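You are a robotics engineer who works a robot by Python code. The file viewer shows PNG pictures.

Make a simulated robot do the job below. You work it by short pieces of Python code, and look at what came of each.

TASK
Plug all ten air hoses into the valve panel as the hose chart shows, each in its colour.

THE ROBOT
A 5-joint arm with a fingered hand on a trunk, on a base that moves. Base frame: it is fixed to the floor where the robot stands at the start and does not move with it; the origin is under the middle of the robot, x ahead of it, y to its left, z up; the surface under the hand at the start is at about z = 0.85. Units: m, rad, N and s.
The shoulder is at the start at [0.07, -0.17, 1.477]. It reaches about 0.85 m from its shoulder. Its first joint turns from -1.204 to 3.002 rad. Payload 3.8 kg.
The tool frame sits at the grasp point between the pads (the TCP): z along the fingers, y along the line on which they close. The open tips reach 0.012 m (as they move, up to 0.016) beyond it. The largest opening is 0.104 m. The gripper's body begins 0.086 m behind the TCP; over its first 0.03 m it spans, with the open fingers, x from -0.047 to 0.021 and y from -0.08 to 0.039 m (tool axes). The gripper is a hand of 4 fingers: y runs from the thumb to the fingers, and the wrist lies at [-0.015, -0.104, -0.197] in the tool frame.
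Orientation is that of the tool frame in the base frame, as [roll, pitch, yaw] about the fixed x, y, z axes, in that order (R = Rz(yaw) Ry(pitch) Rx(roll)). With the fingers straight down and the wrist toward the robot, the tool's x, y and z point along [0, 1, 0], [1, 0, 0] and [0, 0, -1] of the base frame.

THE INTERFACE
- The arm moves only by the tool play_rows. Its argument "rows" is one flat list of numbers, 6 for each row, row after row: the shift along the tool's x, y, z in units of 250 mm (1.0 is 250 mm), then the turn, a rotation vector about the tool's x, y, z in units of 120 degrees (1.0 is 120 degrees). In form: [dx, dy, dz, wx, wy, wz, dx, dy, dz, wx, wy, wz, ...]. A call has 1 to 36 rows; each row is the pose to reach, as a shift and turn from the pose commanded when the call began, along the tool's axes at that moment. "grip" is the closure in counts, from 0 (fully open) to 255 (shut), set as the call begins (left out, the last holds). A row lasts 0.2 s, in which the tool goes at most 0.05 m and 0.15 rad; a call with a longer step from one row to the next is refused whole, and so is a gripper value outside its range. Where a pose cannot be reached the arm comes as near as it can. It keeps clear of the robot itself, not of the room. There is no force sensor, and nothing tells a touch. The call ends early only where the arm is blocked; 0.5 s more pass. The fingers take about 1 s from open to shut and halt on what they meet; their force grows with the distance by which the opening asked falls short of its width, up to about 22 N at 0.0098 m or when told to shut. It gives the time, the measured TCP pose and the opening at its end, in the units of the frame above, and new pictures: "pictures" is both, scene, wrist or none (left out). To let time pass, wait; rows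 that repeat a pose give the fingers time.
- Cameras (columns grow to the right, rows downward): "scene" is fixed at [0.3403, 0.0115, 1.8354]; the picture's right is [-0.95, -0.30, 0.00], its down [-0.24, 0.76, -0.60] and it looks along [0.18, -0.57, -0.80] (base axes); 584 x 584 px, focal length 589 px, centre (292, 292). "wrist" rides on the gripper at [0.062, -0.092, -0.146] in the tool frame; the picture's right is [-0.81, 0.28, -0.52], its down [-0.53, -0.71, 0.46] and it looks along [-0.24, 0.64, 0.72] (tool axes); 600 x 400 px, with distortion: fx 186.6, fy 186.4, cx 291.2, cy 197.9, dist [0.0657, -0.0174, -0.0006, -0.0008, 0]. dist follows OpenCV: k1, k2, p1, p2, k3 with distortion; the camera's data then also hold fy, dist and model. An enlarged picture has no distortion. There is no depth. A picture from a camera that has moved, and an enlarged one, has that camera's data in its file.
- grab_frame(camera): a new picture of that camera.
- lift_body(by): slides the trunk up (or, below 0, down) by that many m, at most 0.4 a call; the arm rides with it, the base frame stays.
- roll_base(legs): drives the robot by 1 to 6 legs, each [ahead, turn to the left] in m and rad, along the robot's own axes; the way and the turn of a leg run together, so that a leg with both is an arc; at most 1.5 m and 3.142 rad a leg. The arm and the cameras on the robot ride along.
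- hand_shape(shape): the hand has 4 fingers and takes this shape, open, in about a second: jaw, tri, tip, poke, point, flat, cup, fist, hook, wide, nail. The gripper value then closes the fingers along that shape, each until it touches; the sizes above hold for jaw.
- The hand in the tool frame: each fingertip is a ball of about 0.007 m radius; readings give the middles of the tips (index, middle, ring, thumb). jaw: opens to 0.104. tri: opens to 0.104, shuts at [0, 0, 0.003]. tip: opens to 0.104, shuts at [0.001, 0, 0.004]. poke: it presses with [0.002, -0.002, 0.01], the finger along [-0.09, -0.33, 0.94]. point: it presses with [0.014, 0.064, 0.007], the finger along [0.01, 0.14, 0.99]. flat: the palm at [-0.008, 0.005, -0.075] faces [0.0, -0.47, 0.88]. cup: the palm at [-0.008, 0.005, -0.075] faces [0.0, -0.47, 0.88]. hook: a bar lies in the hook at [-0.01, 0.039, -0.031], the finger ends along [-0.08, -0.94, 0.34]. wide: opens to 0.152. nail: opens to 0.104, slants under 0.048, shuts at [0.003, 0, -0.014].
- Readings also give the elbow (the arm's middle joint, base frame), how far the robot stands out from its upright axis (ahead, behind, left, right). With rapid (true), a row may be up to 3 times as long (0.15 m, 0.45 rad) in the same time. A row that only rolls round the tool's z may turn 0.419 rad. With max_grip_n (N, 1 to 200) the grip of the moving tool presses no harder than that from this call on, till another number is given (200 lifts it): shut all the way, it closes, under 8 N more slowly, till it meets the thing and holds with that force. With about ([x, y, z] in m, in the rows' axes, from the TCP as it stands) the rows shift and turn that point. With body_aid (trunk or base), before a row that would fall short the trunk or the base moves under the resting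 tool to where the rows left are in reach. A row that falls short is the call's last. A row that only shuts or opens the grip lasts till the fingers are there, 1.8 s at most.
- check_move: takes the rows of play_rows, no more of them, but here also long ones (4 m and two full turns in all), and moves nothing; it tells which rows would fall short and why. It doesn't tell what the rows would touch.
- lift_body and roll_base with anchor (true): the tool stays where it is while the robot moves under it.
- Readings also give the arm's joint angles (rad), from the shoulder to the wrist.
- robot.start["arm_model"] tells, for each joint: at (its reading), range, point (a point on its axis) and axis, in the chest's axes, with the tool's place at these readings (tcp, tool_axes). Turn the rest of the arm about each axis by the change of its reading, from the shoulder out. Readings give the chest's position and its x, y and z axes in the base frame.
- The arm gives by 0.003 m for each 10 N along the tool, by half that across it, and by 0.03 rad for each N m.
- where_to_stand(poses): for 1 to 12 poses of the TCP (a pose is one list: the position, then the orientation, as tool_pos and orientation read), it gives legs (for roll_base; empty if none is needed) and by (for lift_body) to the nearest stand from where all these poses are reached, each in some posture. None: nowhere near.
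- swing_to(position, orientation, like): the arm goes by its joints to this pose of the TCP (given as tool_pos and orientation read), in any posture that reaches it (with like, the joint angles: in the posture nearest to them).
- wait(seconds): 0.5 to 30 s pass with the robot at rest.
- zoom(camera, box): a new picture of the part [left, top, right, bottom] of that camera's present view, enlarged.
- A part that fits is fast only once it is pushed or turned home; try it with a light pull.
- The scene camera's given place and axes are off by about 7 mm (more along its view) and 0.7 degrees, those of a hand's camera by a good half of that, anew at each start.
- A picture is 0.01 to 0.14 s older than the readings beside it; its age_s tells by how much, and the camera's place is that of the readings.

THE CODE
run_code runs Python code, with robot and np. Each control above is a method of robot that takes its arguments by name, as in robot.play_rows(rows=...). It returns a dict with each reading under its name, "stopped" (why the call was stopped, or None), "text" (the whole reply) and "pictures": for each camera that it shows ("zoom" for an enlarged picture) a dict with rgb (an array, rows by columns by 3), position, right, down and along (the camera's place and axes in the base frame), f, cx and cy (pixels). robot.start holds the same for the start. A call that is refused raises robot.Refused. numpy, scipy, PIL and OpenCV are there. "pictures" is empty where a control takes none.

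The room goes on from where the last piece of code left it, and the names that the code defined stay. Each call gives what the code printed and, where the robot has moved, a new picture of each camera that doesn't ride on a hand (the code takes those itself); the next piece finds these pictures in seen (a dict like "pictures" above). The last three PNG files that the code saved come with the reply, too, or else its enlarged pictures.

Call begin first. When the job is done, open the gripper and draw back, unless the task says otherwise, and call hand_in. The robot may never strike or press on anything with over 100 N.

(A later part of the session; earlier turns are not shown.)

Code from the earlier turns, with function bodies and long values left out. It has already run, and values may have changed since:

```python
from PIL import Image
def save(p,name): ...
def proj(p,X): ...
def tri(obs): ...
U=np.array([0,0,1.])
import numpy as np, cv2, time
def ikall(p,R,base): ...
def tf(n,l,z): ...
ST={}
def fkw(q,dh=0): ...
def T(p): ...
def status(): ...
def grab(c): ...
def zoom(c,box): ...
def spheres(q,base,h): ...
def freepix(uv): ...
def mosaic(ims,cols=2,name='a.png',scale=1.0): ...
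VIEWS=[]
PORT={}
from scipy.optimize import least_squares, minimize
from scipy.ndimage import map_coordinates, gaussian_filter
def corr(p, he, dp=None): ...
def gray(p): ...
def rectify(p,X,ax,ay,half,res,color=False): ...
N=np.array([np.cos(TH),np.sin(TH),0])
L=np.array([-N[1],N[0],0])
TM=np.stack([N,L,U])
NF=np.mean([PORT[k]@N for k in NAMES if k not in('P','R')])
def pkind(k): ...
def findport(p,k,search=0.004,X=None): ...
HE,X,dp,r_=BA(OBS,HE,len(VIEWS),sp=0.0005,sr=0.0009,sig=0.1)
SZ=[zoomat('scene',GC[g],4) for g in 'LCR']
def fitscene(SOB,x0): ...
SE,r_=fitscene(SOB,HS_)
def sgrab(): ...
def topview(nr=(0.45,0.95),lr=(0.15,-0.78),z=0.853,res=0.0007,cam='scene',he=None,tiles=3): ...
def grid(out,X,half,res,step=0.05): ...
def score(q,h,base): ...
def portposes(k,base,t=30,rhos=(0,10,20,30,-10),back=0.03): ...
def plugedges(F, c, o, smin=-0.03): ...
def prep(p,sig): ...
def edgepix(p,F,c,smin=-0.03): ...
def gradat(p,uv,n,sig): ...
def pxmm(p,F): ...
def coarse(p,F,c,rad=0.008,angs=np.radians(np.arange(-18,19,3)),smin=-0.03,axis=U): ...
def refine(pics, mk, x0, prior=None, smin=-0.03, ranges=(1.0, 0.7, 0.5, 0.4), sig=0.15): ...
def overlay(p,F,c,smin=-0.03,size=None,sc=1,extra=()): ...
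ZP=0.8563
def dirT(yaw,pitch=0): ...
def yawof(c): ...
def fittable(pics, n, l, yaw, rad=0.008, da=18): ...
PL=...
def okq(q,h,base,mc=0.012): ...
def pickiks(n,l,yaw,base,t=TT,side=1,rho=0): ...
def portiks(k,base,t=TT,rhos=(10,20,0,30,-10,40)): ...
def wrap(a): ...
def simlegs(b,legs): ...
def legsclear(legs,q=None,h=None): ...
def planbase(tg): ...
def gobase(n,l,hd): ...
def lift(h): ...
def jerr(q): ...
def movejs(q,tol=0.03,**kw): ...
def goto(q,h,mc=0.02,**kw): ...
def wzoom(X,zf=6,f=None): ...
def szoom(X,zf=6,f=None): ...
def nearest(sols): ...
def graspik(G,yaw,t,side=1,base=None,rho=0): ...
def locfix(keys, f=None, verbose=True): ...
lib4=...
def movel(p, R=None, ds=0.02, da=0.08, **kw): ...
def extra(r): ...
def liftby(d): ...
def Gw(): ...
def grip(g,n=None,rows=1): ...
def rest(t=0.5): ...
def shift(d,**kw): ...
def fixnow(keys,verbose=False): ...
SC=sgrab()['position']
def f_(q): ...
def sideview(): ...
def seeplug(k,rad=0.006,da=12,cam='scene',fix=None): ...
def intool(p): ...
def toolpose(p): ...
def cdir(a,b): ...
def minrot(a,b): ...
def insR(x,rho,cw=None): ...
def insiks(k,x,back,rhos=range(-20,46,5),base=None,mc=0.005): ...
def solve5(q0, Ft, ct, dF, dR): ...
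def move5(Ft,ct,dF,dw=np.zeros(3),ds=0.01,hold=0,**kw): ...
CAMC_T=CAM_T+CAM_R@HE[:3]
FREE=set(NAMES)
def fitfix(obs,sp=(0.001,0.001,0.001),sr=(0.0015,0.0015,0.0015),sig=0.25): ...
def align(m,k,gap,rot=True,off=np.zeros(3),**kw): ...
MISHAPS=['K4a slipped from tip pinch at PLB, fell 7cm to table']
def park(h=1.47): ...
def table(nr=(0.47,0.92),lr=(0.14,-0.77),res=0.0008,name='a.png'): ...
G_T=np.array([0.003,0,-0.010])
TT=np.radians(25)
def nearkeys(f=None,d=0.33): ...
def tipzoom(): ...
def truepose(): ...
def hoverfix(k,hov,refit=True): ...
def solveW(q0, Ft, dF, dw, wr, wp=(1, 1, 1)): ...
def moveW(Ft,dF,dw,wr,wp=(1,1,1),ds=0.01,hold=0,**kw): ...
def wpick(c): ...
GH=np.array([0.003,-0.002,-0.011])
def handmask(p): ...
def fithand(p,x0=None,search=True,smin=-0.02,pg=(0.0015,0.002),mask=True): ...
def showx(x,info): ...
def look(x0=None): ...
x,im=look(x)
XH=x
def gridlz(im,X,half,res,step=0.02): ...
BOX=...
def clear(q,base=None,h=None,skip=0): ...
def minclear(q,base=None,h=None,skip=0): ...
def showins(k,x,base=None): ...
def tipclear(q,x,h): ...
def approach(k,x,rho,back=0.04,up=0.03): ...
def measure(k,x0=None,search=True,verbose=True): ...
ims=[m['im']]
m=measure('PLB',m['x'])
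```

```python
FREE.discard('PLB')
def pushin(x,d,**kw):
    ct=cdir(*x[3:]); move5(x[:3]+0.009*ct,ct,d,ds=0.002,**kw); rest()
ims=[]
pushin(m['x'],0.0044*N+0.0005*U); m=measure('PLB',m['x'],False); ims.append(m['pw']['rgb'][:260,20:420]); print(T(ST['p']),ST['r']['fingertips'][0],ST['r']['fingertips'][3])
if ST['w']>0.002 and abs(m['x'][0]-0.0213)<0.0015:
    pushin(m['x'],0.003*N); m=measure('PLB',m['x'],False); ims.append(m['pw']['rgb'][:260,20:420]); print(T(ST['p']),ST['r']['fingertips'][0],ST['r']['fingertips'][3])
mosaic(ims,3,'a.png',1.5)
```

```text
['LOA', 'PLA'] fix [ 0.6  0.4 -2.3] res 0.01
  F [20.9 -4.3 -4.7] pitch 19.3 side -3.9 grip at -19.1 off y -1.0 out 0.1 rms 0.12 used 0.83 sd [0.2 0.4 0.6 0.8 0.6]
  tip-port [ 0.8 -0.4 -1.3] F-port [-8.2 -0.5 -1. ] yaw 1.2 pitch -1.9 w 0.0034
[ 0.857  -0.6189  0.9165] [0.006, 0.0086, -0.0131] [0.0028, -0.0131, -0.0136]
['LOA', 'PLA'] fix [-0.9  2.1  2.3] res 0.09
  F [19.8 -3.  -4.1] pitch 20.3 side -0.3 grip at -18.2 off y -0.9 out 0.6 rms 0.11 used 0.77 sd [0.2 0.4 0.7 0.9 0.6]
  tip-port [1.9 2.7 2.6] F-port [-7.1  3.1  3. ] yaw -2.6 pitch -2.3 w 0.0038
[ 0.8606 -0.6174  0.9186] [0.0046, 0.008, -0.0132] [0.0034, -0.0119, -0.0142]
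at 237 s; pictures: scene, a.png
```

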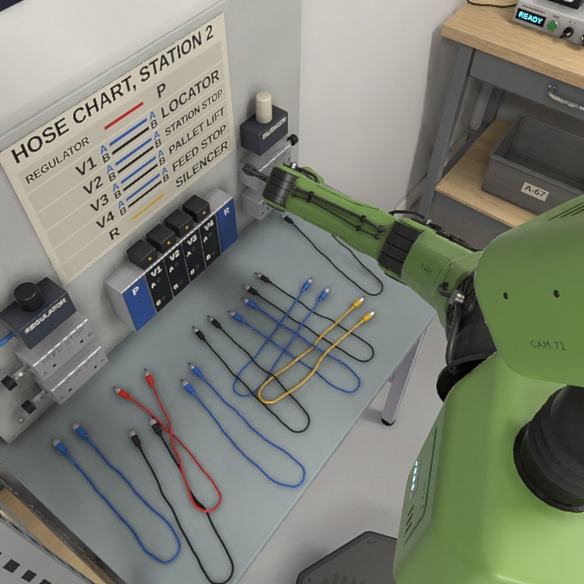

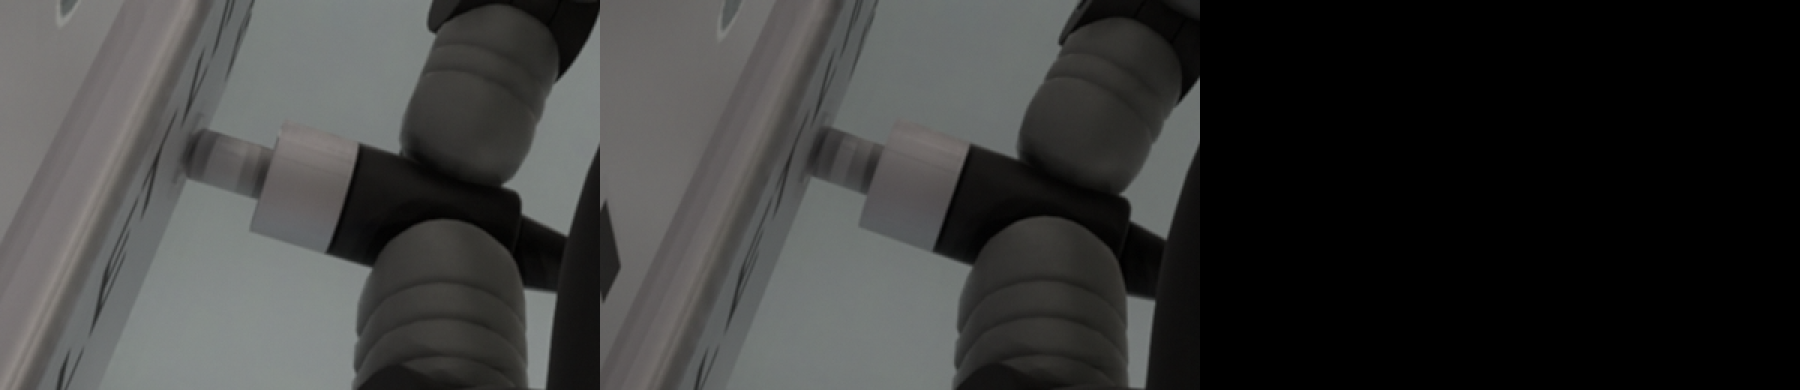

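```python
ps=szoom(PORT['PLB']); pw=wzoom(PORT['PLB'])
def crop(p,X,size=150,sc=4):
    u,v=proj(p,X)[0]; M=np.array([[sc,0,size*sc/2-u*sc],[0,sc,size*sc/2-v*sc]],float)
    return cv2.warpAffine(p['rgb'],M,(size*sc,size*sc),flags=cv2.INTER_CUBIC)
def bright(im,g=1.6): return np.clip(im.astype(np.float32)*g,0,255).astype(np.uint8)
mosaic([bright(crop(ps,PORT['PLB'])),bright(crop(pw,PORT['PLB']))],2,'a.png')
for i in range(3):
    rest(); print(T(ST['p']),T(grab('wrist')['position']),ST['q'],ST['cp'][2])
```

```text
[ 0.8608 -0.6177  0.9186] [ 0.8801 -0.512   1.0681] [ 0.311  0.826  0.965 -1.234  1.841] 1.3543
[ 0.8608 -0.6177  0.9187] [ 0.8801 -0.512   1.0682] [ 0.311  0.826  0.965 -1.234  1.841] 1.3543
[ 0.8608 -0.6177  0.9187] [ 0.8801 -0.512   1.0682] [ 0.309  0.826  0.965 -1.234  1.841] 1.3543
at 239 s; pictures: scene, a.png
```

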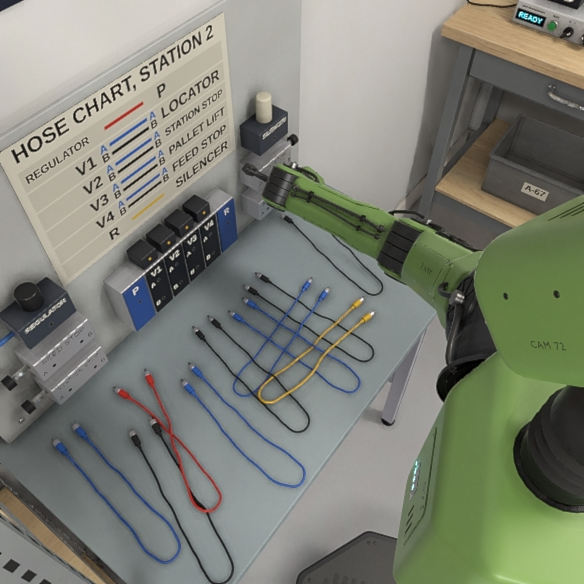

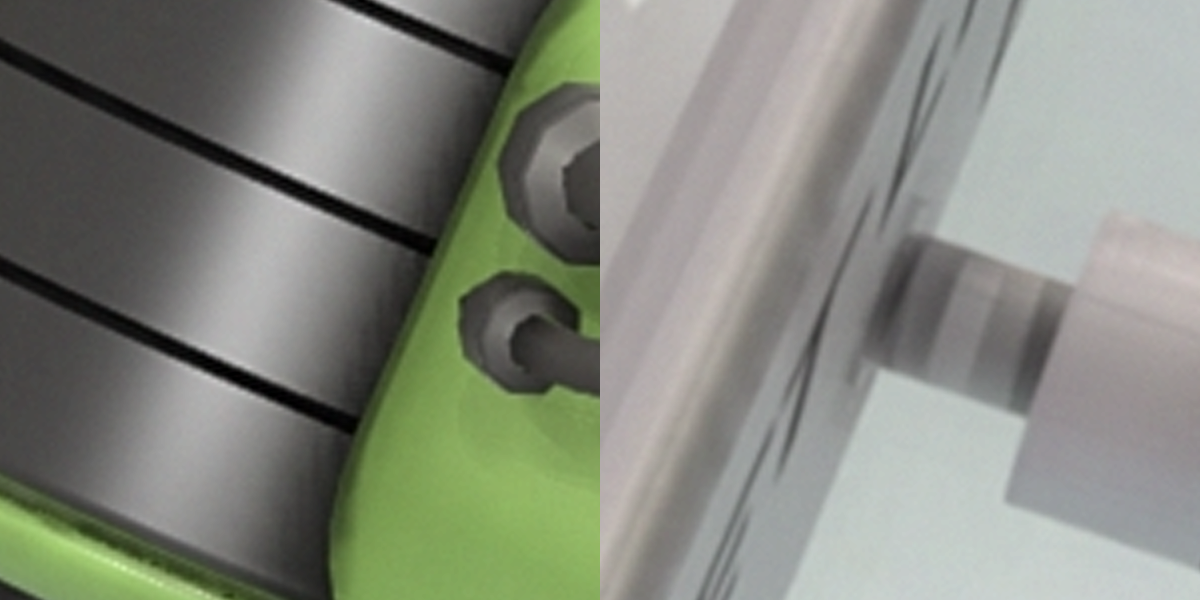

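```python
def status2(k,x0):
    pw=tipzoom(); p=intool(pw); x,info=fithand(p,x0,False,smin=-0.02); showx(x,info)
    tp,tR=toolpose(pw); F=tp+tR@x[:3]; c=tR@cdir(*x[3:])
    print('  F-port',(T(F-PORT[k])*1000).round(1),'yaw %.1f pitch %.1f'%(np.degrees(yawof(c)),np.degrees(np.arcsin(c[2]))),'w',ST['w'],'tcp',T(ST['p']))
    return x,bright(pw['rgb'][:260,20:420],1.4)
x=m['x']; ims=[]
for i in range(2):
    pushin(x,0.0025*N); x,im=status2('PLB',x); ims.append(im)
    if ST['w']<0.002: break
mosaic(ims,3,'a.png',1.5)
```

```text
F [20.5 -5.  -7.3] pitch 14.3 side -4.0 grip at -18.0 off y -1.7 out -0.7 rms 0.12 used 0.73 sd [0.2 0.4 0.7 0.9 0.6]
  F-port [-4.7  2.8  1.4] yaw 1.8 pitch 3.0 w 0.0037 tcp [ 0.8623 -0.6178  0.9175]
  F [19.5 -4.9 -7.1] pitch 14.3 side -4.2 grip at -17.2 off y -1.7 out -0.3 rms 0.13 used 0.68 sd [0.2 0.5 0.7 1.  0.7]
  F-port [-5.4  1.2  2.2] yaw 2.0 pitch 2.9 w 0.0029 tcp [ 0.8638 -0.6185  0.9172]
at 241 s; pictures: scene, a.png
```

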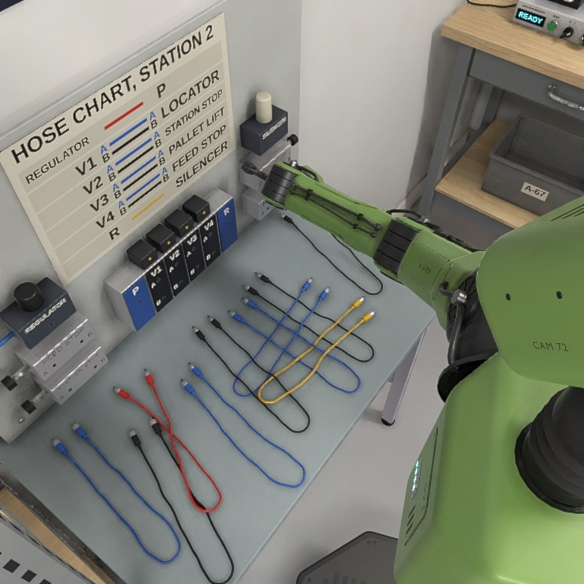

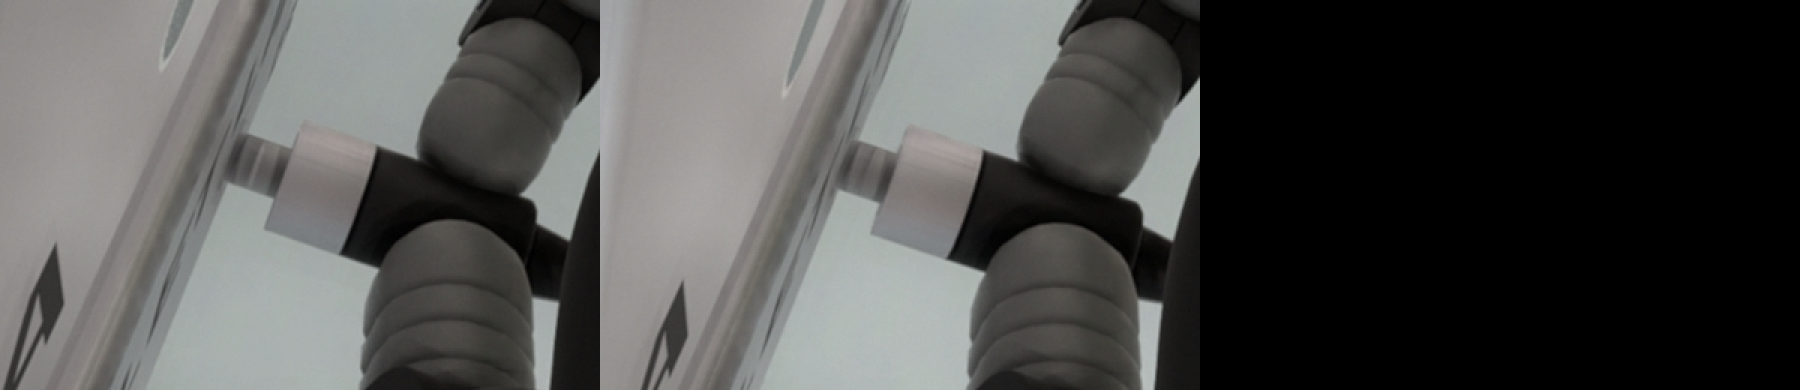

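```python
ims=[]
pushin(x,-0.006*N); x,im=status2('PLB',x); ims.append(im)
pushin(x,-0.008*N); x,im=status2('PLB',x); ims.append(im)
pushin(x,-0.025*N); FREE.add('PLB'); m=measure('PLB',x); ims.append(m['im'])
mosaic(ims,3,'a.png',1.0)
# poses where the scene camera sees the plug from another side
XH=m['x']; los=CAMC_T-XH[:3]; los/=np.linalg.norm(los)
for lq in (-0.6,-0.5,-0.4):
  for rho in (-40,-20,20,40,60):
    for yaw in (0,20,40):
        R=insR(XH,np.radians(rho),dirT(np.radians(yaw))); Fp=tf(0.80,lq,0.97)
        for q,h in ikall(Fp-R@XH[:3],R,ST['base']):
            if okq(q,h,ST['base'],0.02):
                v=R.T@(SC-Fp); v/=np.linalg.norm(v); print(lq,rho,yaw,q.round(2),round(h,3),v.round(2),'%.0f'%np.degrees(np.arccos(v@los)))
```

```text
F [18.4 -3.4 -5.7] pitch 6.8 side -6.0 grip at -16.0 off y 0.2 out 3.4 rms 0.10 used 0.47 sd [0.2 0.5 0.8 2.6 1.7]
  F-port [-8.1  0.3  1.7] yaw 4.8 pitch 10.6 w 0.003 tcp [ 0.863  -0.6171  0.9153]
  F [16.2 -0.5 -3.1] pitch 13.1 side 2.2 grip at -14.7 off y 0.9 out 4.7 rms 0.17 used 0.40 sd [0.5 0.8 1.2 2.4 1.6]
  F-port [-19.5  -4.2  -3.2] yaw -4.5 pitch 5.2 w 0.0025 tcp [ 0.8522 -0.6194  0.9164]
['LOA', 'LOB', 'PLA', 'PLB'] fix [-0.4  0.6  1.6] res 0.29
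  F [20.9 -3.3 -5. ] pitch 14.8 side 0.3 grip at -18.8 off y -1.4 out 1.2 rms 0.08 used 0.76 sd [0.2 0.4 0.6 0.8 0.5]
  tip-port [-31.5  -0.6   0.8] F-port [-40.4  -0.2   0.3] yaw -3.1 pitch 3.1 w 0.0021
-0.6 -20 0 [-0.11  1.01  1.57 -1.63  2.02] 1.33 [-0.16 -0.31 -0.94] 26
-0.6 -20 20 [-0.37  1.11  1.57 -1.2   2.08] 1.37 [ 0.07 -0.41 -0.91] 12
-0.5 -20 20 [-0.23  1.06  1.91 -1.62  1.94] 1.3 [ 0.03 -0.35 -0.94] 16
-0.5 -20 40 [-0.58  1.32  1.88 -1.15  2.18] 1.33 [ 0.26 -0.38 -0.89] 10
-0.4 -20 40 [-0.2   1.04  2.15 -1.57  1.73] 1.261 [ 0.21 -0.33 -0.92] 13
at 250 s; pictures: scene, a.png
```

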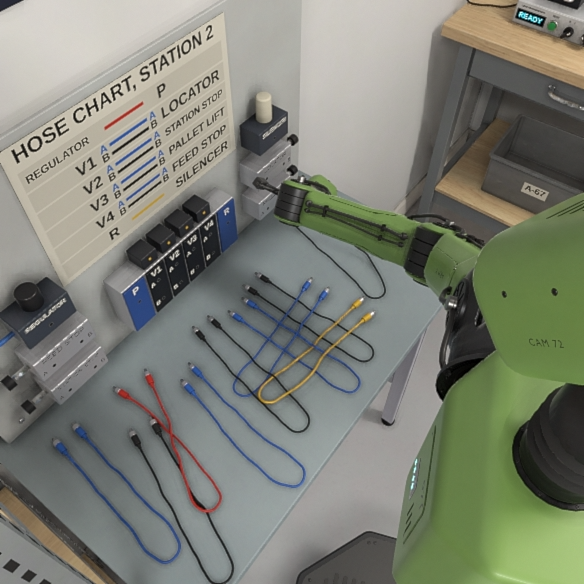

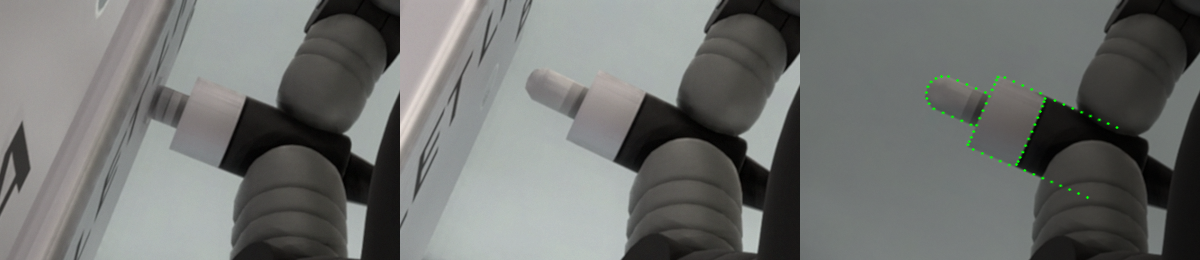

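```python
x=m['x']; ct=cdir(*x[3:]); Ft=x[:3]+0.009*ct
def vis(Ft):
    f=grab('wrist'); obs=locfix(nearkeys(),f,False); fx,r_=fitfix(obs,sp=(0.003,)*3,sr=(0.002,)*3)
    tp,tR=toolpose(corr(corr(f,HE),np.zeros(6),fx)); tp0,tR0=toolpose(corr(f,HE))
    qp,qR=fkw(ST['q'])
    return T(tp+tR@Ft)*1000,T(ST['p']+ST['R']@Ft)*1000,T(tp0+tR0@Ft)*1000,T(qp+qR@Ft)*1000,np.abs(r_).max(),len(obs)
a=vis(Ft); cmd=a[0].copy(); print(np.sqrt(np.diag(ST['cov']))*1000)
for d in ([-10,0,0],[3,0,0],[3,0,0],[-3,0,0],[0,2,0],[0,-2,0],[0,-2,0],[0,2,0],[0,0,2],[0,0,-2],[0,0,-2],[0,0,2],[0,0,1],[0,0,-1],[7,0,0]):
    move5(Ft,ct,tf(*d)/1000); rest(); cmd+=d; a=vis(Ft)
    print(d,'vis-cmd',(a[0]-cmd).round(1),'read-vis',(a[1]-a[0]).round(1),'pic-vis',(a[2]-a[0]).round(1),'fk-vis',(a[3]-a[0]).round(1),round(a[4],2),a[5],ST['cp'][2])
save(tipzoom(),'a.png')
```

```text
[0.0506 0.0586 0.0348 0.3602 0.3248 0.4745]
[-10, 0, 0] vis-cmd [ 0.6 -0.1  0.2] read-vis [-0.3 -0.1 -1.2] pic-vis [-0.5  0.3  0.3] fk-vis [ 0.1  0.4 -1.5] 0.14 4 1.3533
[3, 0, 0] vis-cmd [1.3 1.2 0.3] read-vis [-0.1 -0.6 -1.1] pic-vis [0.  0.  0.5] fk-vis [-0.6 -0.3 -1.9] 0.18 4 1.3533
[3, 0, 0] vis-cmd [0.4 0.3 0.6] read-vis [ 0.2 -0.6 -0.9] pic-vis [-0.1 -1.1 -0.3] fk-vis [-0.9  0.4 -2.3] 0.15 4 1.3533
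[-3, 0, 0] vis-cmd [1.3 0.8 0.4] read-vis [ 0.7 -0.1 -1.4] pic-vis [ 1.2 -0.1 -0.6] fk-vis [-0.7  0.  -1.9] 0.13 4 1.3533
[0, 2, 0] vis-cmd [0.2 0.  0.1] read-vis [ 0.  -0.2 -0.4] pic-vis [-0.7  0.3 -1. ] fk-vis [-0.8 -0.3 -2. ] 0.03 3 1.3533
[0, -2, 0] vis-cmd [ 0.2  0.4 -0.2] read-vis [-0.4 -0.5 -0. ] pic-vis [-0.4 -0.2 -0.6] fk-vis [-1.   0.2 -2.5] 0.15 4 1.3533
[0, -2, 0] vis-cmd [ 0.8 -0.  -0.5] read-vis [ 0.7  0.6 -1.3] pic-vis [ 0.1  0.6 -0.7] fk-vis [-0.5 -0.3 -1.9] 0.14 4 1.3533
[0, 2, 0] vis-cmd [1.4 0.  0.1] read-vis [-0.1 -0.6 -1.6] pic-vis [-0.4  1.1 -0.7] fk-vis [-0.6  0.2 -2.1] 0.14 4 1.3533
[0, 0, 2] vis-cmd [ 1.6 -0.3  0.8] read-vis [ 0.7  0.2 -2. ] pic-vis [ 0.2 -2.1 -0.1] fk-vis [-0.6 -0.2 -1.9] 0.14 4 1.3533
[0, 0, -2] vis-cmd [ 1.8 -0.8  0.6] read-vis [ 0.6  0.2 -0.5] pic-vis [-0.4  0.   0.3] fk-vis [-1.  -0.7 -1.8] 0.08 4 1.3533
[0, 0, -2] vis-cmd [ 1.  -0.4  0.6] read-vis [-0.4 -0.5 -1.3] pic-vis [ 0.2 -0.  -0.3] fk-vis [-1.3  0.  -2.9] 0.13 4 1.3533
[0, 0, 2] vis-cmd [ 1.5 -0.1  0.8] read-vis [-0.8 -0.7 -1.6] pic-vis [-0.5  0.2 -0.9] fk-vis [-0.9 -0.6 -1.8] 0.1 4 1.3533
[0, 0, 1] vis-cmd [ 1.7 -0.4  0.5] read-vis [ 0.2 -1.  -0.6] pic-vis [-0.1 -0.   1.3] fk-vis [-0.5  0.1 -1.8] 0.15 4 1.3533
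[0, 0, -1] vis-cmd [ 1.8 -0.7  1.2] read-vis [ 0.1 -1.1 -0.6] pic-vis [-0.1 -0.1  1.3] fk-vis [-0.9 -0.4 -2.1] 0.17 4 1.3533
[7, 0, 0] vis-cmd [0.7 0.2 0.1] read-vis [ 0.3  0.1 -1.1] pic-vis [ 1.4 -0.3 -0.7] fk-vis [-0.9 -0.2 -2.4] 0.21 4 1.3533
at 265 s; pictures: scene, a.png
```

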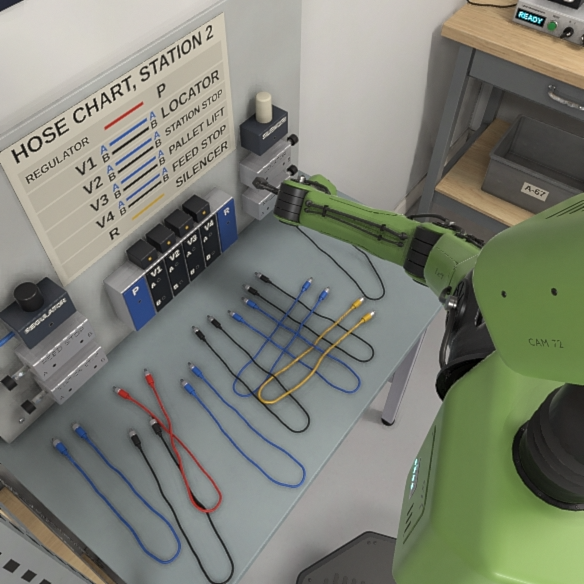

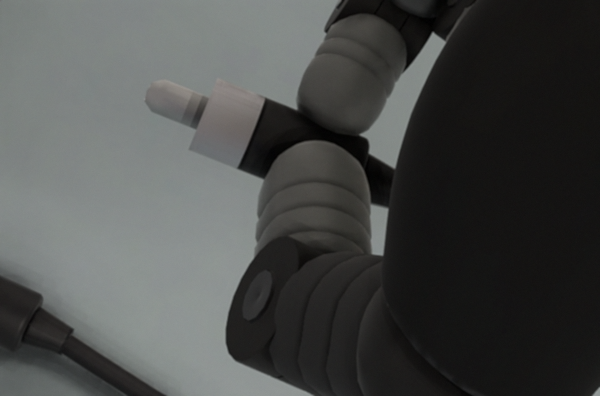

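```python
def freefit(p,n,l,y,smin=-0.02):
    F,c,info=fittable([p],n,l,y,0.012,18)
    x,info=refine([p],lambda x:[(tf(*x[:3]),dirT(x[3],x[4]))],np.r_[T(F),yawof(c),0],None,smin,ranges=(0.8,0.5,0.4,0.4))
    return x,info,F,c
f=grab('wrist'); fx=fixnow(nearkeys()); ims=[]
for k in ('K4a',):
    n,l,y=PL[k]
    for rep in range(2):
        p=corr(wzoom(tf(n,l,ZP),6,f),np.zeros(6),fx); x_,info,F,c=freefit(p,n,l,y)
        print(k,x_[:3],np.degrees(x_[3:]),info['rms'],info['used'],np.linalg.norm(F-p['position']))
    ims.append(overlay(p,tf(*x_[:3]),dirT(*x_[3:]),-0.02,size=600,sc=3))
    F,c,info=fittable([p],n,l,y,0.012,18); G_=info['tg'][0][4]; w_=info['tg'][0][2]; r_=info['rr'][0]*0.15/np.maximum(w_,1e-6)
    for g in range(7): print(g,np.round(r_[(G_==g)&(w_>0.4)],2))
mosaic(ims,1,'a.png')
```

```text
K4a [ 0.8895 -0.6137  0.8567] [-5.441   2.4891] [0.0745116313360901] [0.9956157752886564] 0.2355260883865538
K4a [ 0.8895 -0.6137  0.8567] [-5.4063  2.5211] [0.07643066261341154] [0.9962952823320436] 0.23552770031856052
0 [-0.07 -0.04 -0.    0.05  0.08  0.03  0.07  0.03  0.06  0.09  0.15  0.02 -0.01 -0.08  0.04 -0.01 -0.04  0.06  0.01 -0.03  0.03  0.06]
1 [-0.03  0.01  0.03  0.05 -0.05  0.06  0.06  0.03 -0.01  0.1 ]
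2 [-0.08 -0.14 -0.04 -0.11 -0.03 -0.11 -0.05 -0.13 -0.06  0.01]
3 [0.17 0.12 0.13 0.04 0.17 0.06 0.06 0.08 0.14 0.09 0.1  0.1  0.09]
4 [ 0.02 -0.03 -0.15 -0.14 -0.11 -0.07 -0.1   0.01  0.03 -0.11 -0.11 -0.15  0.01]
5 [-0.01  0.05 -0.11 -0.15 -0.08  0.31]
6 [-0.23 -0.32 -0.33 -0.3  -0.17]
at 265 s; pictures: a.png
```

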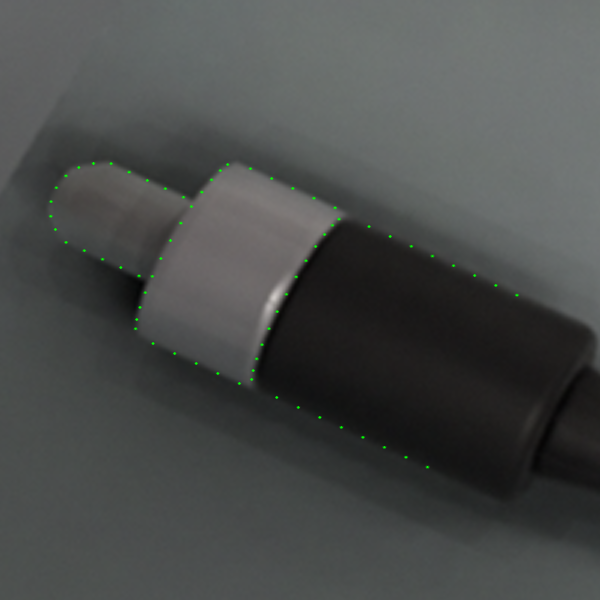

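```python
lib4=lib4.replace('RB,RR,RN=0.0058,0.00597,0.0027','RB,RR,RN=0.00577,0.00594,0.00277').replace('arc(-0.0079,RB,A,1,3)','arc(-0.0080,RB,A,1,3)').replace('arc(0,RR,A,1,4)','arc(0.00005,RR,A,1,4)').replace('TIPC=0.0065','TIPC=0.0067')
exec(lib4)
x_,info,F,c=freefit(p,*PL['K4a']); print(x_[:3],np.degrees(x_[3:]),info['rms'])
lm={}
for k in ('ST','FD','PL','LO'):
    a,b=T(PORT[k+'A']),T(PORT[k+'B']); lm[k+'a']=(a[1]+0.0185,a[2]); lm[k+'b']=(b[1]-0.018,b[2])
    for i,d in enumerate((0.028,0.0,-0.028)): lm[k+'w%d'%i]=((a[1]+b[1])/2+d,a[2]+0.024)
for k in ('REG','SIL'):
    a=T(PORT[k])
    for i,d in enumerate((0.027,0.0,-0.027)): lm[k+'w%d'%i]=(a[1]+d,a[2]+0.024)
for k in ('V1','V2','V3','V4'):
    a,b=T(PORT[k+'A']),T(PORT[k+'B']); lm[k+'a']=(a[1]+0.0138,a[2]); lm[k+'b']=(b[1]+0.0138,b[2]); lm[k+'w']=(a[1],1.0215)
lm['Pw']=(T(PORT['P'])[1],1.019); lm['Rw']=(T(PORT['R'])[1],1.019)
PICS=[corr(p_,HE,dp[i]) for i,v in enumerate(VIEWS) for p_ in v['z'].values()]+[corr(p_,SE) for p_ in SZ]
RES=0.0002; TH_=0.0066
def inview(p,X,mg=0.009):
    if (X-p['position'])@p['along']<0.015: return False
    uv=proj(p,X+mg*np.array([L+U,L-U,-L+U,-L-U])); H,W_=p['rgb'].shape[:2]
    return (uv>2).all() and (uv[:,0]<W_-2).all() and (uv[:,1]<H-2).all()
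def quality(p,X):
    v=p['position']-X; d=np.linalg.norm(v); return pxmm(p,X)*(-v@N/d)
TPL={}
def matchlm(p,k,X,sa=0.003,sn=0.0):
    # find landmark k near X; returns pixel, score
    v=p['position']-X; d=np.linalg.norm(v); sg=-v@N/d
    if sg<0.06: return None
    a=v-(v@N)*N; a/=np.linalg.norm(a); b=np.cross(N,a)
    big=TPL[k]; n0=big.shape[0]//2; hn=int(round((0.0048 if k in PORT else TH_)/RES))
    gx,gy=np.meshgrid(np.arange(-hn,hn+1),np.arange(-hn,hn+1))
    t=cv2.remap(big,(n0+gx*(a@-L)+gy*(b@-L)).astype(np.float32),(n0+gx*(a@-U)+gy*(b@-U)).astype(np.float32),cv2.INTER_LINEAR)
    fp=0.001/pxmm(p,X)/RES
    t=gaussian_filter(t,(0.01,min(0.7*fp*np.sqrt(max(1/sg**2-1,0)),12)+0.01))
    la=sa+min(sn/sg,0.025)
    I=rectify(p,X,a,b,(la+hn*RES,sa+hn*RES),RES)
    c=cv2.matchTemplate(I,t,cv2.TM_CCOEFF_NORMED); j,i=np.unravel_index(c.argmax(),c.shape)
    if not(0<i<c.shape[1]-1 and 0<j<c.shape[0]-1): return None
    di=0.5*(c[j,i-1]-c[j,i+1])/(c[j,i-1]-2*c[j,i]+c[j,i+1]); dj=0.5*(c[j-1,i]-c[j+1,i])/(c[j-1,i]-2*c[j,i]+c[j+1,i])
    Xd=X+a*RES*(i+di-(c.shape[1]-1)/2)+b*RES*(j+dj-(c.shape[0]-1)/2)
    return proj(p,Xd)[0],float(c.max())
LM={}; tiles=[]
allm={k:tf(NF,*v) for k,v in lm.items()}; allm.update(PORT)
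for k,X in allm.items():
    cand=sorted([p_ for p_ in PICS if inview(p_,X,0.0105)],key=lambda p_:-quality(p_,X))
    TPL[k]=rectify(cand[0],X,-L,-U,(0.01,0.01),RES); tiles.append(np.repeat(np.clip(TPL[k],0,255).astype(np.uint8)[...,None],3,2))
    ob=[]
    for p_ in cand:
        o=matchlm(p_,k,X,0.0015)
        if o is not None and o[1]>0.85: ob.append((p_,*o[0]))
    Xt,e=tri(ob); LM[k]=Xt if k not in PORT else PORT[k]
    print(k,len(ob),(T(Xt-X)*1000).round(2),'%.2f'%(np.max(e)*1000),end=' | ')
mosaic(tiles,12,'a.png')
```

```text
[ 0.8894 -0.6139  0.8563] [-6.3524  0.6877] [0.04765156112156595]
STa 11 [-0.02 -0.01  0.02] 0.11 | STb 10 [-0.03  0.01  0.01] 0.04 | STw0 12 [-0.04 -0.01  0.03] 0.08 | STw1 14 [-0.02  0.02  0.  ] 0.08 | STw2 14 [-0.06  0.02  0.03] 0.06 | FDa 11 [-0.02 -0.05 -0.01] 0.05 | FDb 13 [-0.05  0.01  0.  ] 0.09 | FDw0 11 [-0.04 -0.06  0.  ] 0.06 | FDw1 12 [-0.03 -0.03 -0.01] 0.07 | FDw2 13 [-0.03 -0.02  0.  ] 0.08 | PLa 9 [-0.24 -0.01  0.22] 0.08 | PLb 6 [-0.26  0.1   0.28] 0.06 | PLw0 8 [-0.3   0.25  0.22] 0.06 | PLw1 8 [-0.28  0.27  0.18] 0.05 | PLw2 7 [-0.31  0.01  0.24] 0.05 | LOa 10 [-0.24  0.03  0.1 ] 0.05 | LOb 6 [-0.19  0.08  0.16] 0.03 | LOw0 9 [-0.21  0.03  0.08] 0.03 | LOw1 7 [-0.17  0.09  0.11] 0.03 | LOw2 6 [-0.18  0.07  0.15] 0.03 | REGw0 6 [-0.03  0.05  0.03] 0.09 | REGw1 7 [-0.07  0.05  0.06] 0.07 | REGw2 5 [-0.01  0.   -0.  ] 0.02 | SILw0 8 [-0.18  0.05  0.1 ] 0.07 | SILw1 7 [-0.19  0.04 -0.05] 0.05 | SILw2 4 [-0.16  0.07  0.1 ] 0.03 | V1a 15 [-0.01 -0.01 -0.06] 0.16 | V1b 15 [-0.04  0.02 -0.05] 0.18 | V1w 14 [-0.03 -0.04  0.06] 0.15 | V2a 15 [-0.07  0.01 -0.01] 0.14 | V2b 15 [-0.11  0.06 -0.  ] 0.11 | V2w 15 [-0.06 -0.03  0.07] 0.14 | V3a 15 [-0.11  0.04  0.03] 0.08 | V3b 15 [-0.14 -0.13  0.03] 0.11 | V3w 15 [-0.11 -0.06 -0.04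] 0.11 | V4a 16 [-0.15 -0.07 -0.02] 0.09 | V4b 15 [-0.16 -0.13  0.06] 0.14 | V4w 15 [-0.15 -0.08 -0.03] 0.13 | Pw 12 [-0.06 -0.   -0.01] 0.24 | Rw 11 [-0.18 -0.04 -0.02] 0.10 | STA 12 [ 0.03  0.02 -0.03] 0.06 | STB 11 [ 0.03  0.06 -0.  ] 0.05 | FDA 11 [-0.01 -0.03 -0.  ] 0.05 | FDB 13 [ 0.01  0.01 -0.01] 0.08 | REG 12 [-0.   -0.04 -0.  ] 0.10 | P 16 [ 0.04 -0.03 -0.07] 0.23 | V1A 15 [ 0.04 -0.04 -0.07] 0.19 | V1B 15 [ 0.03  0.02 -0.05] 0.16 | V2A 15 [ 0.02 -0.01 -0.04] 0.15 | V2B 15 [ 0.04  0.02 -0.04] 0.16 | V3A 15 [ 0.02 -0.03 -0.07] 0.11 | V3B 15 [ 0.03 -0.02 -0.05] 0.10 | V4A 15 [ 0.02 -0.02 -0.07] 0.08 | V4B 14 [ 0.04 -0.05 -0.04] 0.15 | PLA 8 [-0.02  0.02  0.02] 0.06 | PLB 7 [-0.   -0.02 -0.05] 0.05 | LOA 10 [-0.01 -0.    0.01] 0.04 | LOB 6 [-0.   -0.02 -0.02] 0.02 | SIL 9 [ 0.   -0.01 -0.04] 0.04 | R 10 [ 0.03 -0.01 -0.08] 0.07 |
at 265 s; pictures: a.png
```

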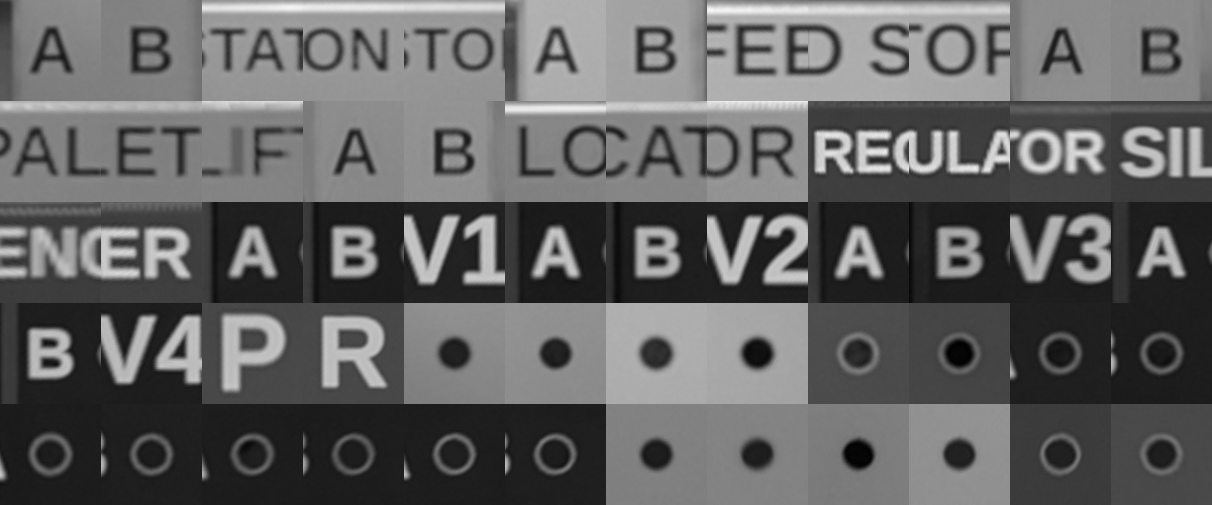

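```python
lib10=r'''
def fitfix(obs,sp=(0.0012,0.0012,0.0012),sr=(0.0015,0.0015,0.0015),x0=None):
    sg=np.repeat([max(0.25,0.06*pxmm(p,LM[k])) for p,k,uv in obs],2)
    grp={}
    for i,(p,k,uv) in enumerate(obs): grp.setdefault(id(p),(p,[]))[1].append(i)
    X=np.array([LM[o[1]] for o in obs]); UV=np.array([o[2] for o in obs])
    def res(x):
        r=np.zeros_like(UV)
        for p,ii in grp.values(): r[ii]=proj(corr(p,np.zeros(6),x),X[ii])-UV[ii]
        return np.concatenate([r.ravel()/sg,x[:3]/sp,x[3:]/sr])
    s=least_squares(res,np.zeros(6) if x0 is None else x0,x_scale=0.001,loss='cauchy',f_scale=2.5)
    return s.x,np.linalg.norm(s.fun[:2*len(obs)].reshape(-1,2),axis=1),np.linalg.inv(s.jac.T@s.jac)
def loc(nbox=3,verbose=False):
    f=corr(grab('wrist'),HE); ks=[]
    for k,X in LM.items():
        if k in PORT and k not in FREE: continue
        v=f['position']-X; d=np.linalg.norm(v)
        if d<0.4 and -v@f['along']>0.02 and -v@N/d>0.06 and freepix(proj(f,X))[0]: ks.append(k)
    if not ks: return np.zeros(6),dict(n=0,sd=0.001,f=f)
    uv=proj(f,np.array([LM[k] for k in ks])); wt=np.array([np.sqrt(quality(f,LM[k])) for k in ks]); pics=[]; left=np.ones(len(ks),bool)
    mg=np.array([min(40,6+0.010*186/((LM[k]-f['position'])@f['along'])) for k in ks])
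    for b in range(nbox):
        best=None
        for u in range(90,511,15):
            for v in range(60,341,10):
                m=(np.abs(uv[:,0]-u)<90-mg)&(np.abs(uv[:,1]-v)<60-mg)&left; s=wt[m].sum()
                if best is None or s>best[0]: best=(s,u,v,m)
        if best[0]==0: break
        s,u,v,m=best; left&=~m; pics.append((corr(zoom('wrist',[u-90,v-60,u+90,v+60]),HE),[k for k,a in zip(ks,m) if a]))
    fx=np.zeros(6); obs=[]
    for sa,sn in ((0.0035,0.002),(0.001,0.0003)):
        ob=[]
        for p,kk in pics:
            pc=corr(p,np.zeros(6),fx)
            for k in kk:
                o=matchlm(pc,k,LM[k],sa,sn)
                if o is not None and o[1]>0.7: ob.append((p,k,o[0]))
        if len(ob)<1: break
        obs=ob; fx,r,cov=fitfix(obs,x0=fx)
    if not obs: return np.zeros(6),dict(n=0,sd=0.001,f=f)
    lever=ST['p']-f['position']; A=np.c_[np.eye(3),-np.array([[0,-lever[2],lever[1]],[lever[2],0,-lever[0]],[-lever[1],lever[0],0]])]
    info=dict(n=int((r<3).sum()),tot=len(ks),sd=float(np.sqrt(np.linalg.eigvalsh(A@cov@A.T).max())),f=f)
    if verbose: print([(o[1],round(a,1)) for o,a in zip(obs,r)])
    return fx,info
def truepose():
    fx,li=loc(); pw=corr(tipzoom(),np.zeros(6),fx); tp,tR=toolpose(pw); ST['li']=li; ST['fx']=fx; return pw,tp,tR
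def measure(k,x0=None,search=True,verbose=True,smin=-0.02):
    pw,tp,tR=truepose(); li=ST['li']; p=intool(pw); x,info=fithand(p,x0,search,smin)
    F=tp+tR@x[:3]; c=tR@cdir(*x[3:]); tip=F+0.009*c
    if verbose:
        cc=cdir(*x[3:]); d=GH-x[:3]; s=d@cc; off=s*cc-d
        print('tip',(T(tip-PORT[k])*1000).round(1),'F',(T(F-PORT[k])*1000).round(1),'yaw %.1f pit %.1f'%(np.degrees(yawof(c)),np.degrees(np.arcsin(c[2]))),
          '| hand: t %.1f s %.1f at %.1f y %.1f out %.1f rms %.2f u %.2f w %.1f'%(*np.degrees(x[3:5]),s*1000,off[1]*1000,off@np.cross(cc,[0,1,0])*1000,info['rms'][0],info['used'][0],ST['w']*1000),'| loc n%d sd %.2f fix %.1f'%(li['n'],li['sd']*1000,np.linalg.norm(ST['fx'][:3])*1000))
    q=dict(pw); q['rgb']=bright(pw['rgb'],1.3)
    im=overlay(q,F,c,smin,extra=[PORT[k]])[:260,20:420]
    return dict(x=x,F=F,c=c,tip=tip,pw=pw,im=im,tp=tp,tR=tR,info=info,li=li)
'''
exec(lib10)
t0=time.time(); print(loc(verbose=True)[0]*1000,time.time()-t0)
m=measure('PLB',x); ims=[m['im']]
align(m,'PLB',0.012); m=measure('PLB',m['x']); ims.append(m['im'])
align(m,'PLB',0.003); m=measure('PLB',m['x']); ims.append(m['im'])
print(loc(verbose=True)[0]*1000)
mosaic(ims,3,'a.png')
```

```text
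[('PLb', np.float64(0.2)), ('PLw1', np.float64(0.3)), ('PLw2', np.float64(0.8)), ('LOa', np.float64(0.6)), ('PLB', np.float64(1.3)), ('LOA', np.float64(0.6)), ('LOb', np.float64(0.4)), ('LOw0', np.float64(0.2)), ('LOw1', np.float64(0.4)), ('LOw2', np.float64(0.6)), ('LOB', np.float64(1.4)), ('PLa', np.float64(0.5)), ('PLw0', np.float64(0.4)), ('PLA', np.float64(0.5))]
[-0.7995  0.8785  0.4607 -1.3522  1.4756 -2.3026] 2.9979443550109863
tip [-31.1  -1.2  -0.8] F [-40.   -0.8  -1.1] yaw -2.2 pit 1.7 | hand: t 16.0 s -0.6 at -18.6 y -0.5 out 2.5 rms 0.09 u 0.75 w 2.0 | loc n14 sd 0.05 fix 1.3
tip [-11.4  -0.2  -0.1] F [-20.4  -0.2  -0.1] yaw -0.1 pit 0.2 | hand: t 16.1 s -0.4 at -18.6 y -0.6 out 2.2 rms 0.07 u 0.72 w 2.0 | loc n13 sd 0.05 fix 0.9
tip [-4.1  0.5 -0.3] F [-13.1   0.3  -0.2] yaw 1.7 pit -0.7 | hand: t 16.2 s -2.2 at -18.4 y -0.6 out 2.4 rms 0.07 u 0.73 w 1.6 | loc n8 sd 0.08 fix 0.3
[('PLw0', np.float64(1.2)), ('PLw1', np.float64(0.9)), ('LOa', np.float64(0.1)), ('PLA', np.float64(1.2)), ('LOw0', np.float64(0.2)), ('LOw1', np.float64(0.4)), ('LOw2', np.float64(0.3)), ('PLa', np.float64(0.5))]
[-0.27   -0.1435 -0.0274 -0.3996 -0.0544 -1.7483]
at 268 s; pictures: scene, a.png
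```

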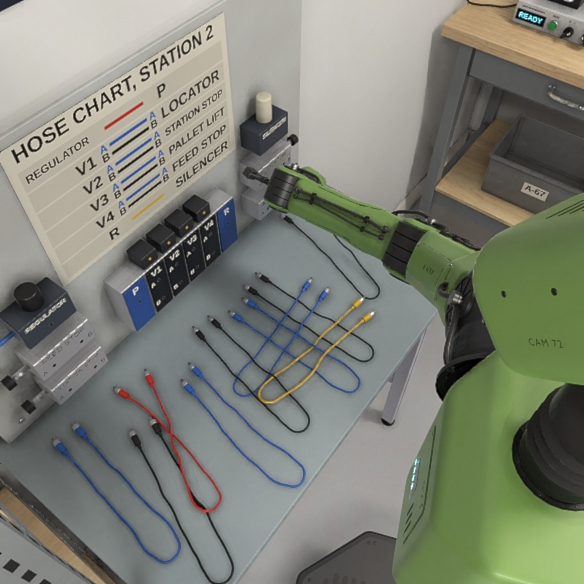

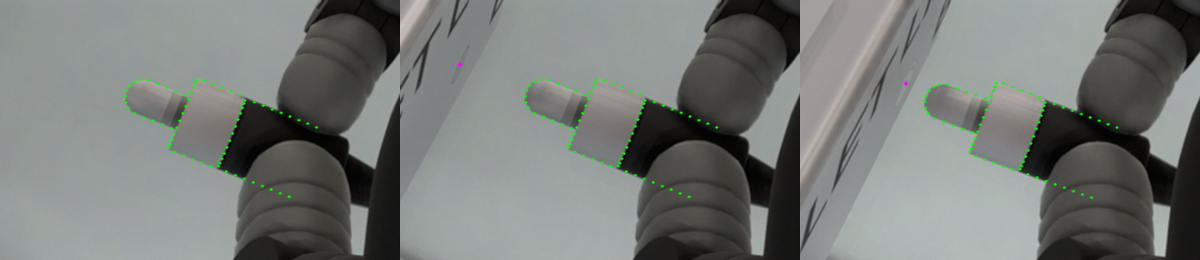

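```python
FREE.discard('PLB')
align(m,'PLB',-0.005,rot=False,ds=0.002); m=measure('PLB',m['x'],False); ims=[m['im'],bright(m['pw']['rgb'][:260,20:420],1.4)]
mosaic(ims,2,'a.png',1.5)
```

```text
tip [5.8 3.1 3.9] F [-3.   2.   2.7] yaw 7.3 pit 8.1 | hand: t 7.1 s -6.9 at -18.9 y -0.6 out 3.2 rms 0.13 u 0.39 w 1.8 | loc n2 sd 0.21 fix 1.1
at 270 s; pictures: scene, a.png
```

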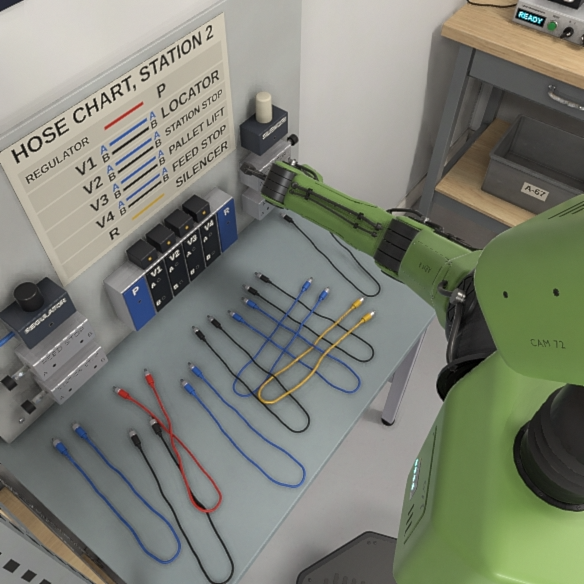

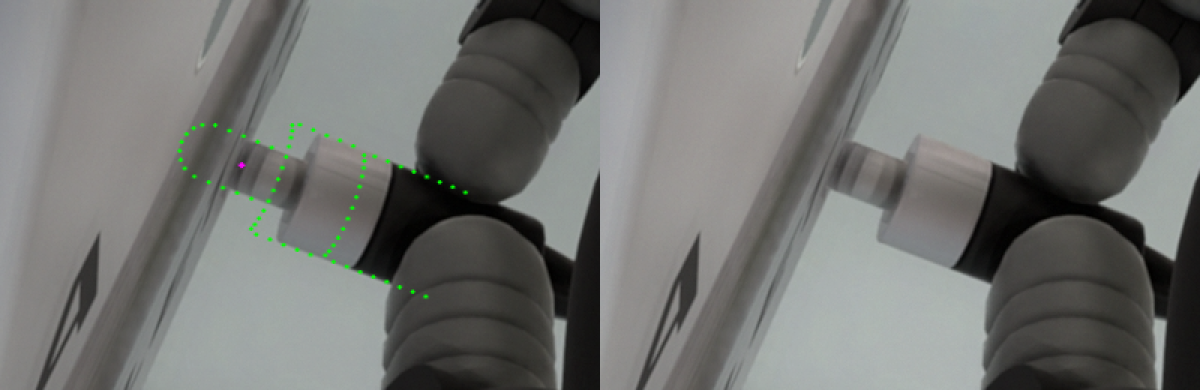

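```python
x=np.r_[0.019,-0.003,-0.004,np.radians(15),0]
pushin(x,-0.012*N); ims=[bright(tipzoom()['rgb'][:260,20:420])]; print(ST['w'])
pushin(x,-0.03*N); FREE.add('PLB'); m=measure('PLB',x); ims.append(m['im'])
mosaic(ims,2,'a.png',1.5)
```

```text
0.0
tip [-40.    3.6   7. ] F [-48.9   2.3   5.9] yaw 8.8 pit 6.7 | hand: t 7.6 s -8.0 at -15.6 y -0.0 out -0.1 rms 0.18 u 0.24 w 0.0 | loc n14 sd 0.05 fix 0.8
at 276 s; pictures: scene, a.png
```

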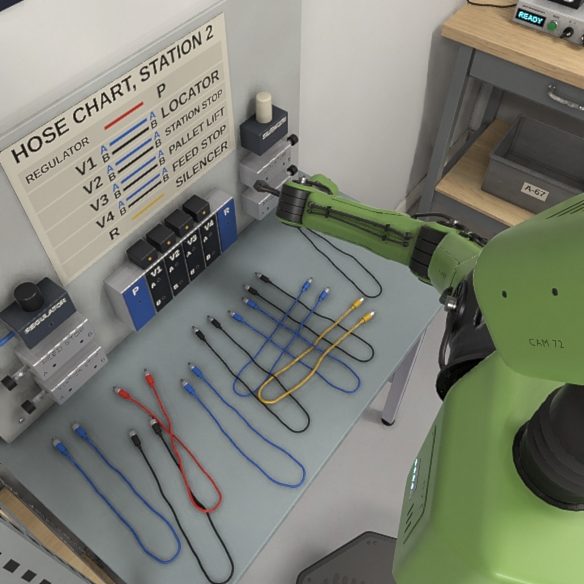

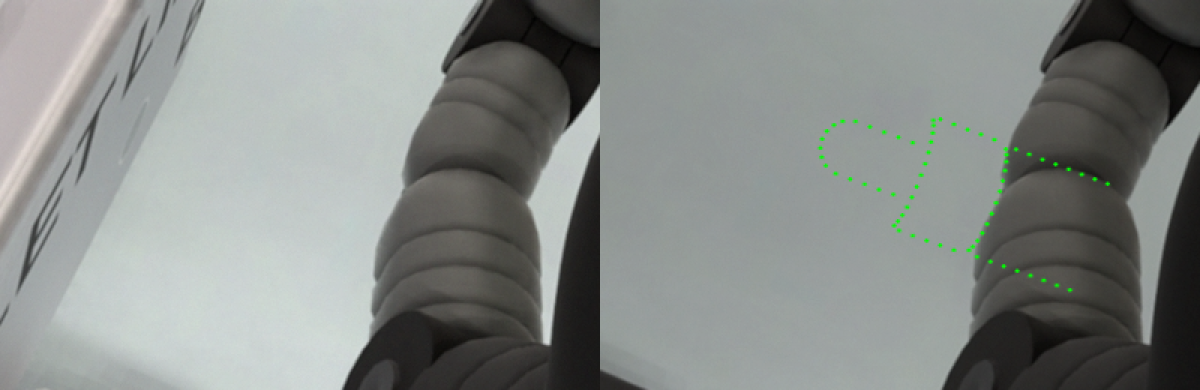

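```python
MISHAPS.append('K4b slipped from nail pinch at PLB, fell 7cm to table')
grip(195,200); move5(G_T,cdir(TT,0),-0.04*N); park(); _=table(nr=(0.47,0.93),lr=(-0.3,-0.77),res=0.0006)
```

```text
at 284 s; pictures: scene, a.png
```

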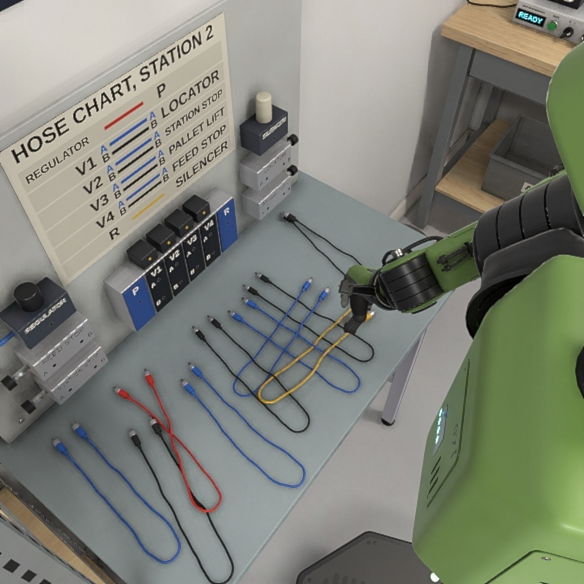

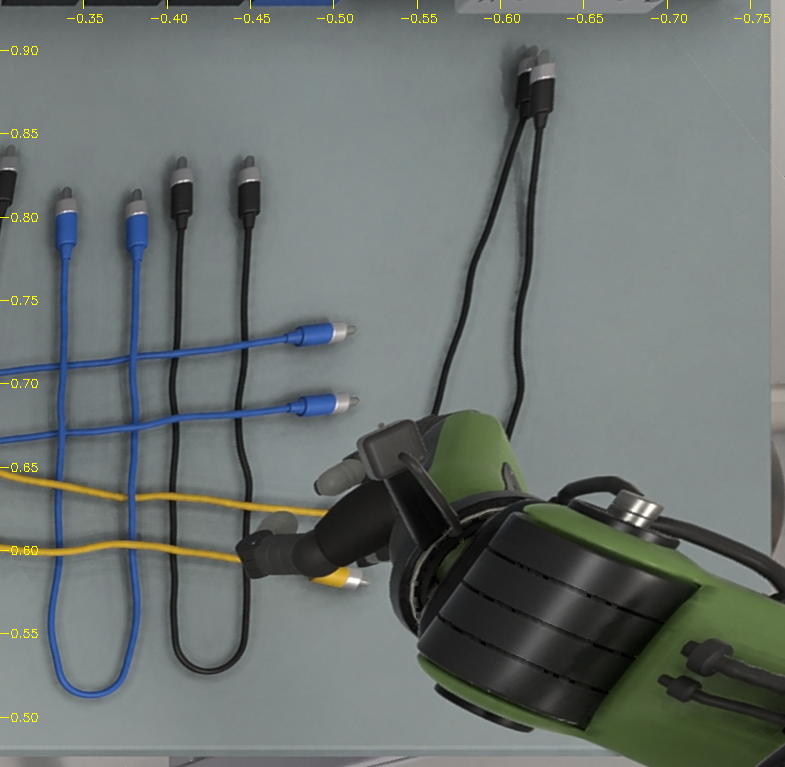

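```python
X=tf(0.865,-0.615,0.86); ps=szoom(X); Image.fromarray(bright(crop(ps,X,200,4),1.4)).save('a.png')
```

```text
at 284 s; pictures: a.png
```

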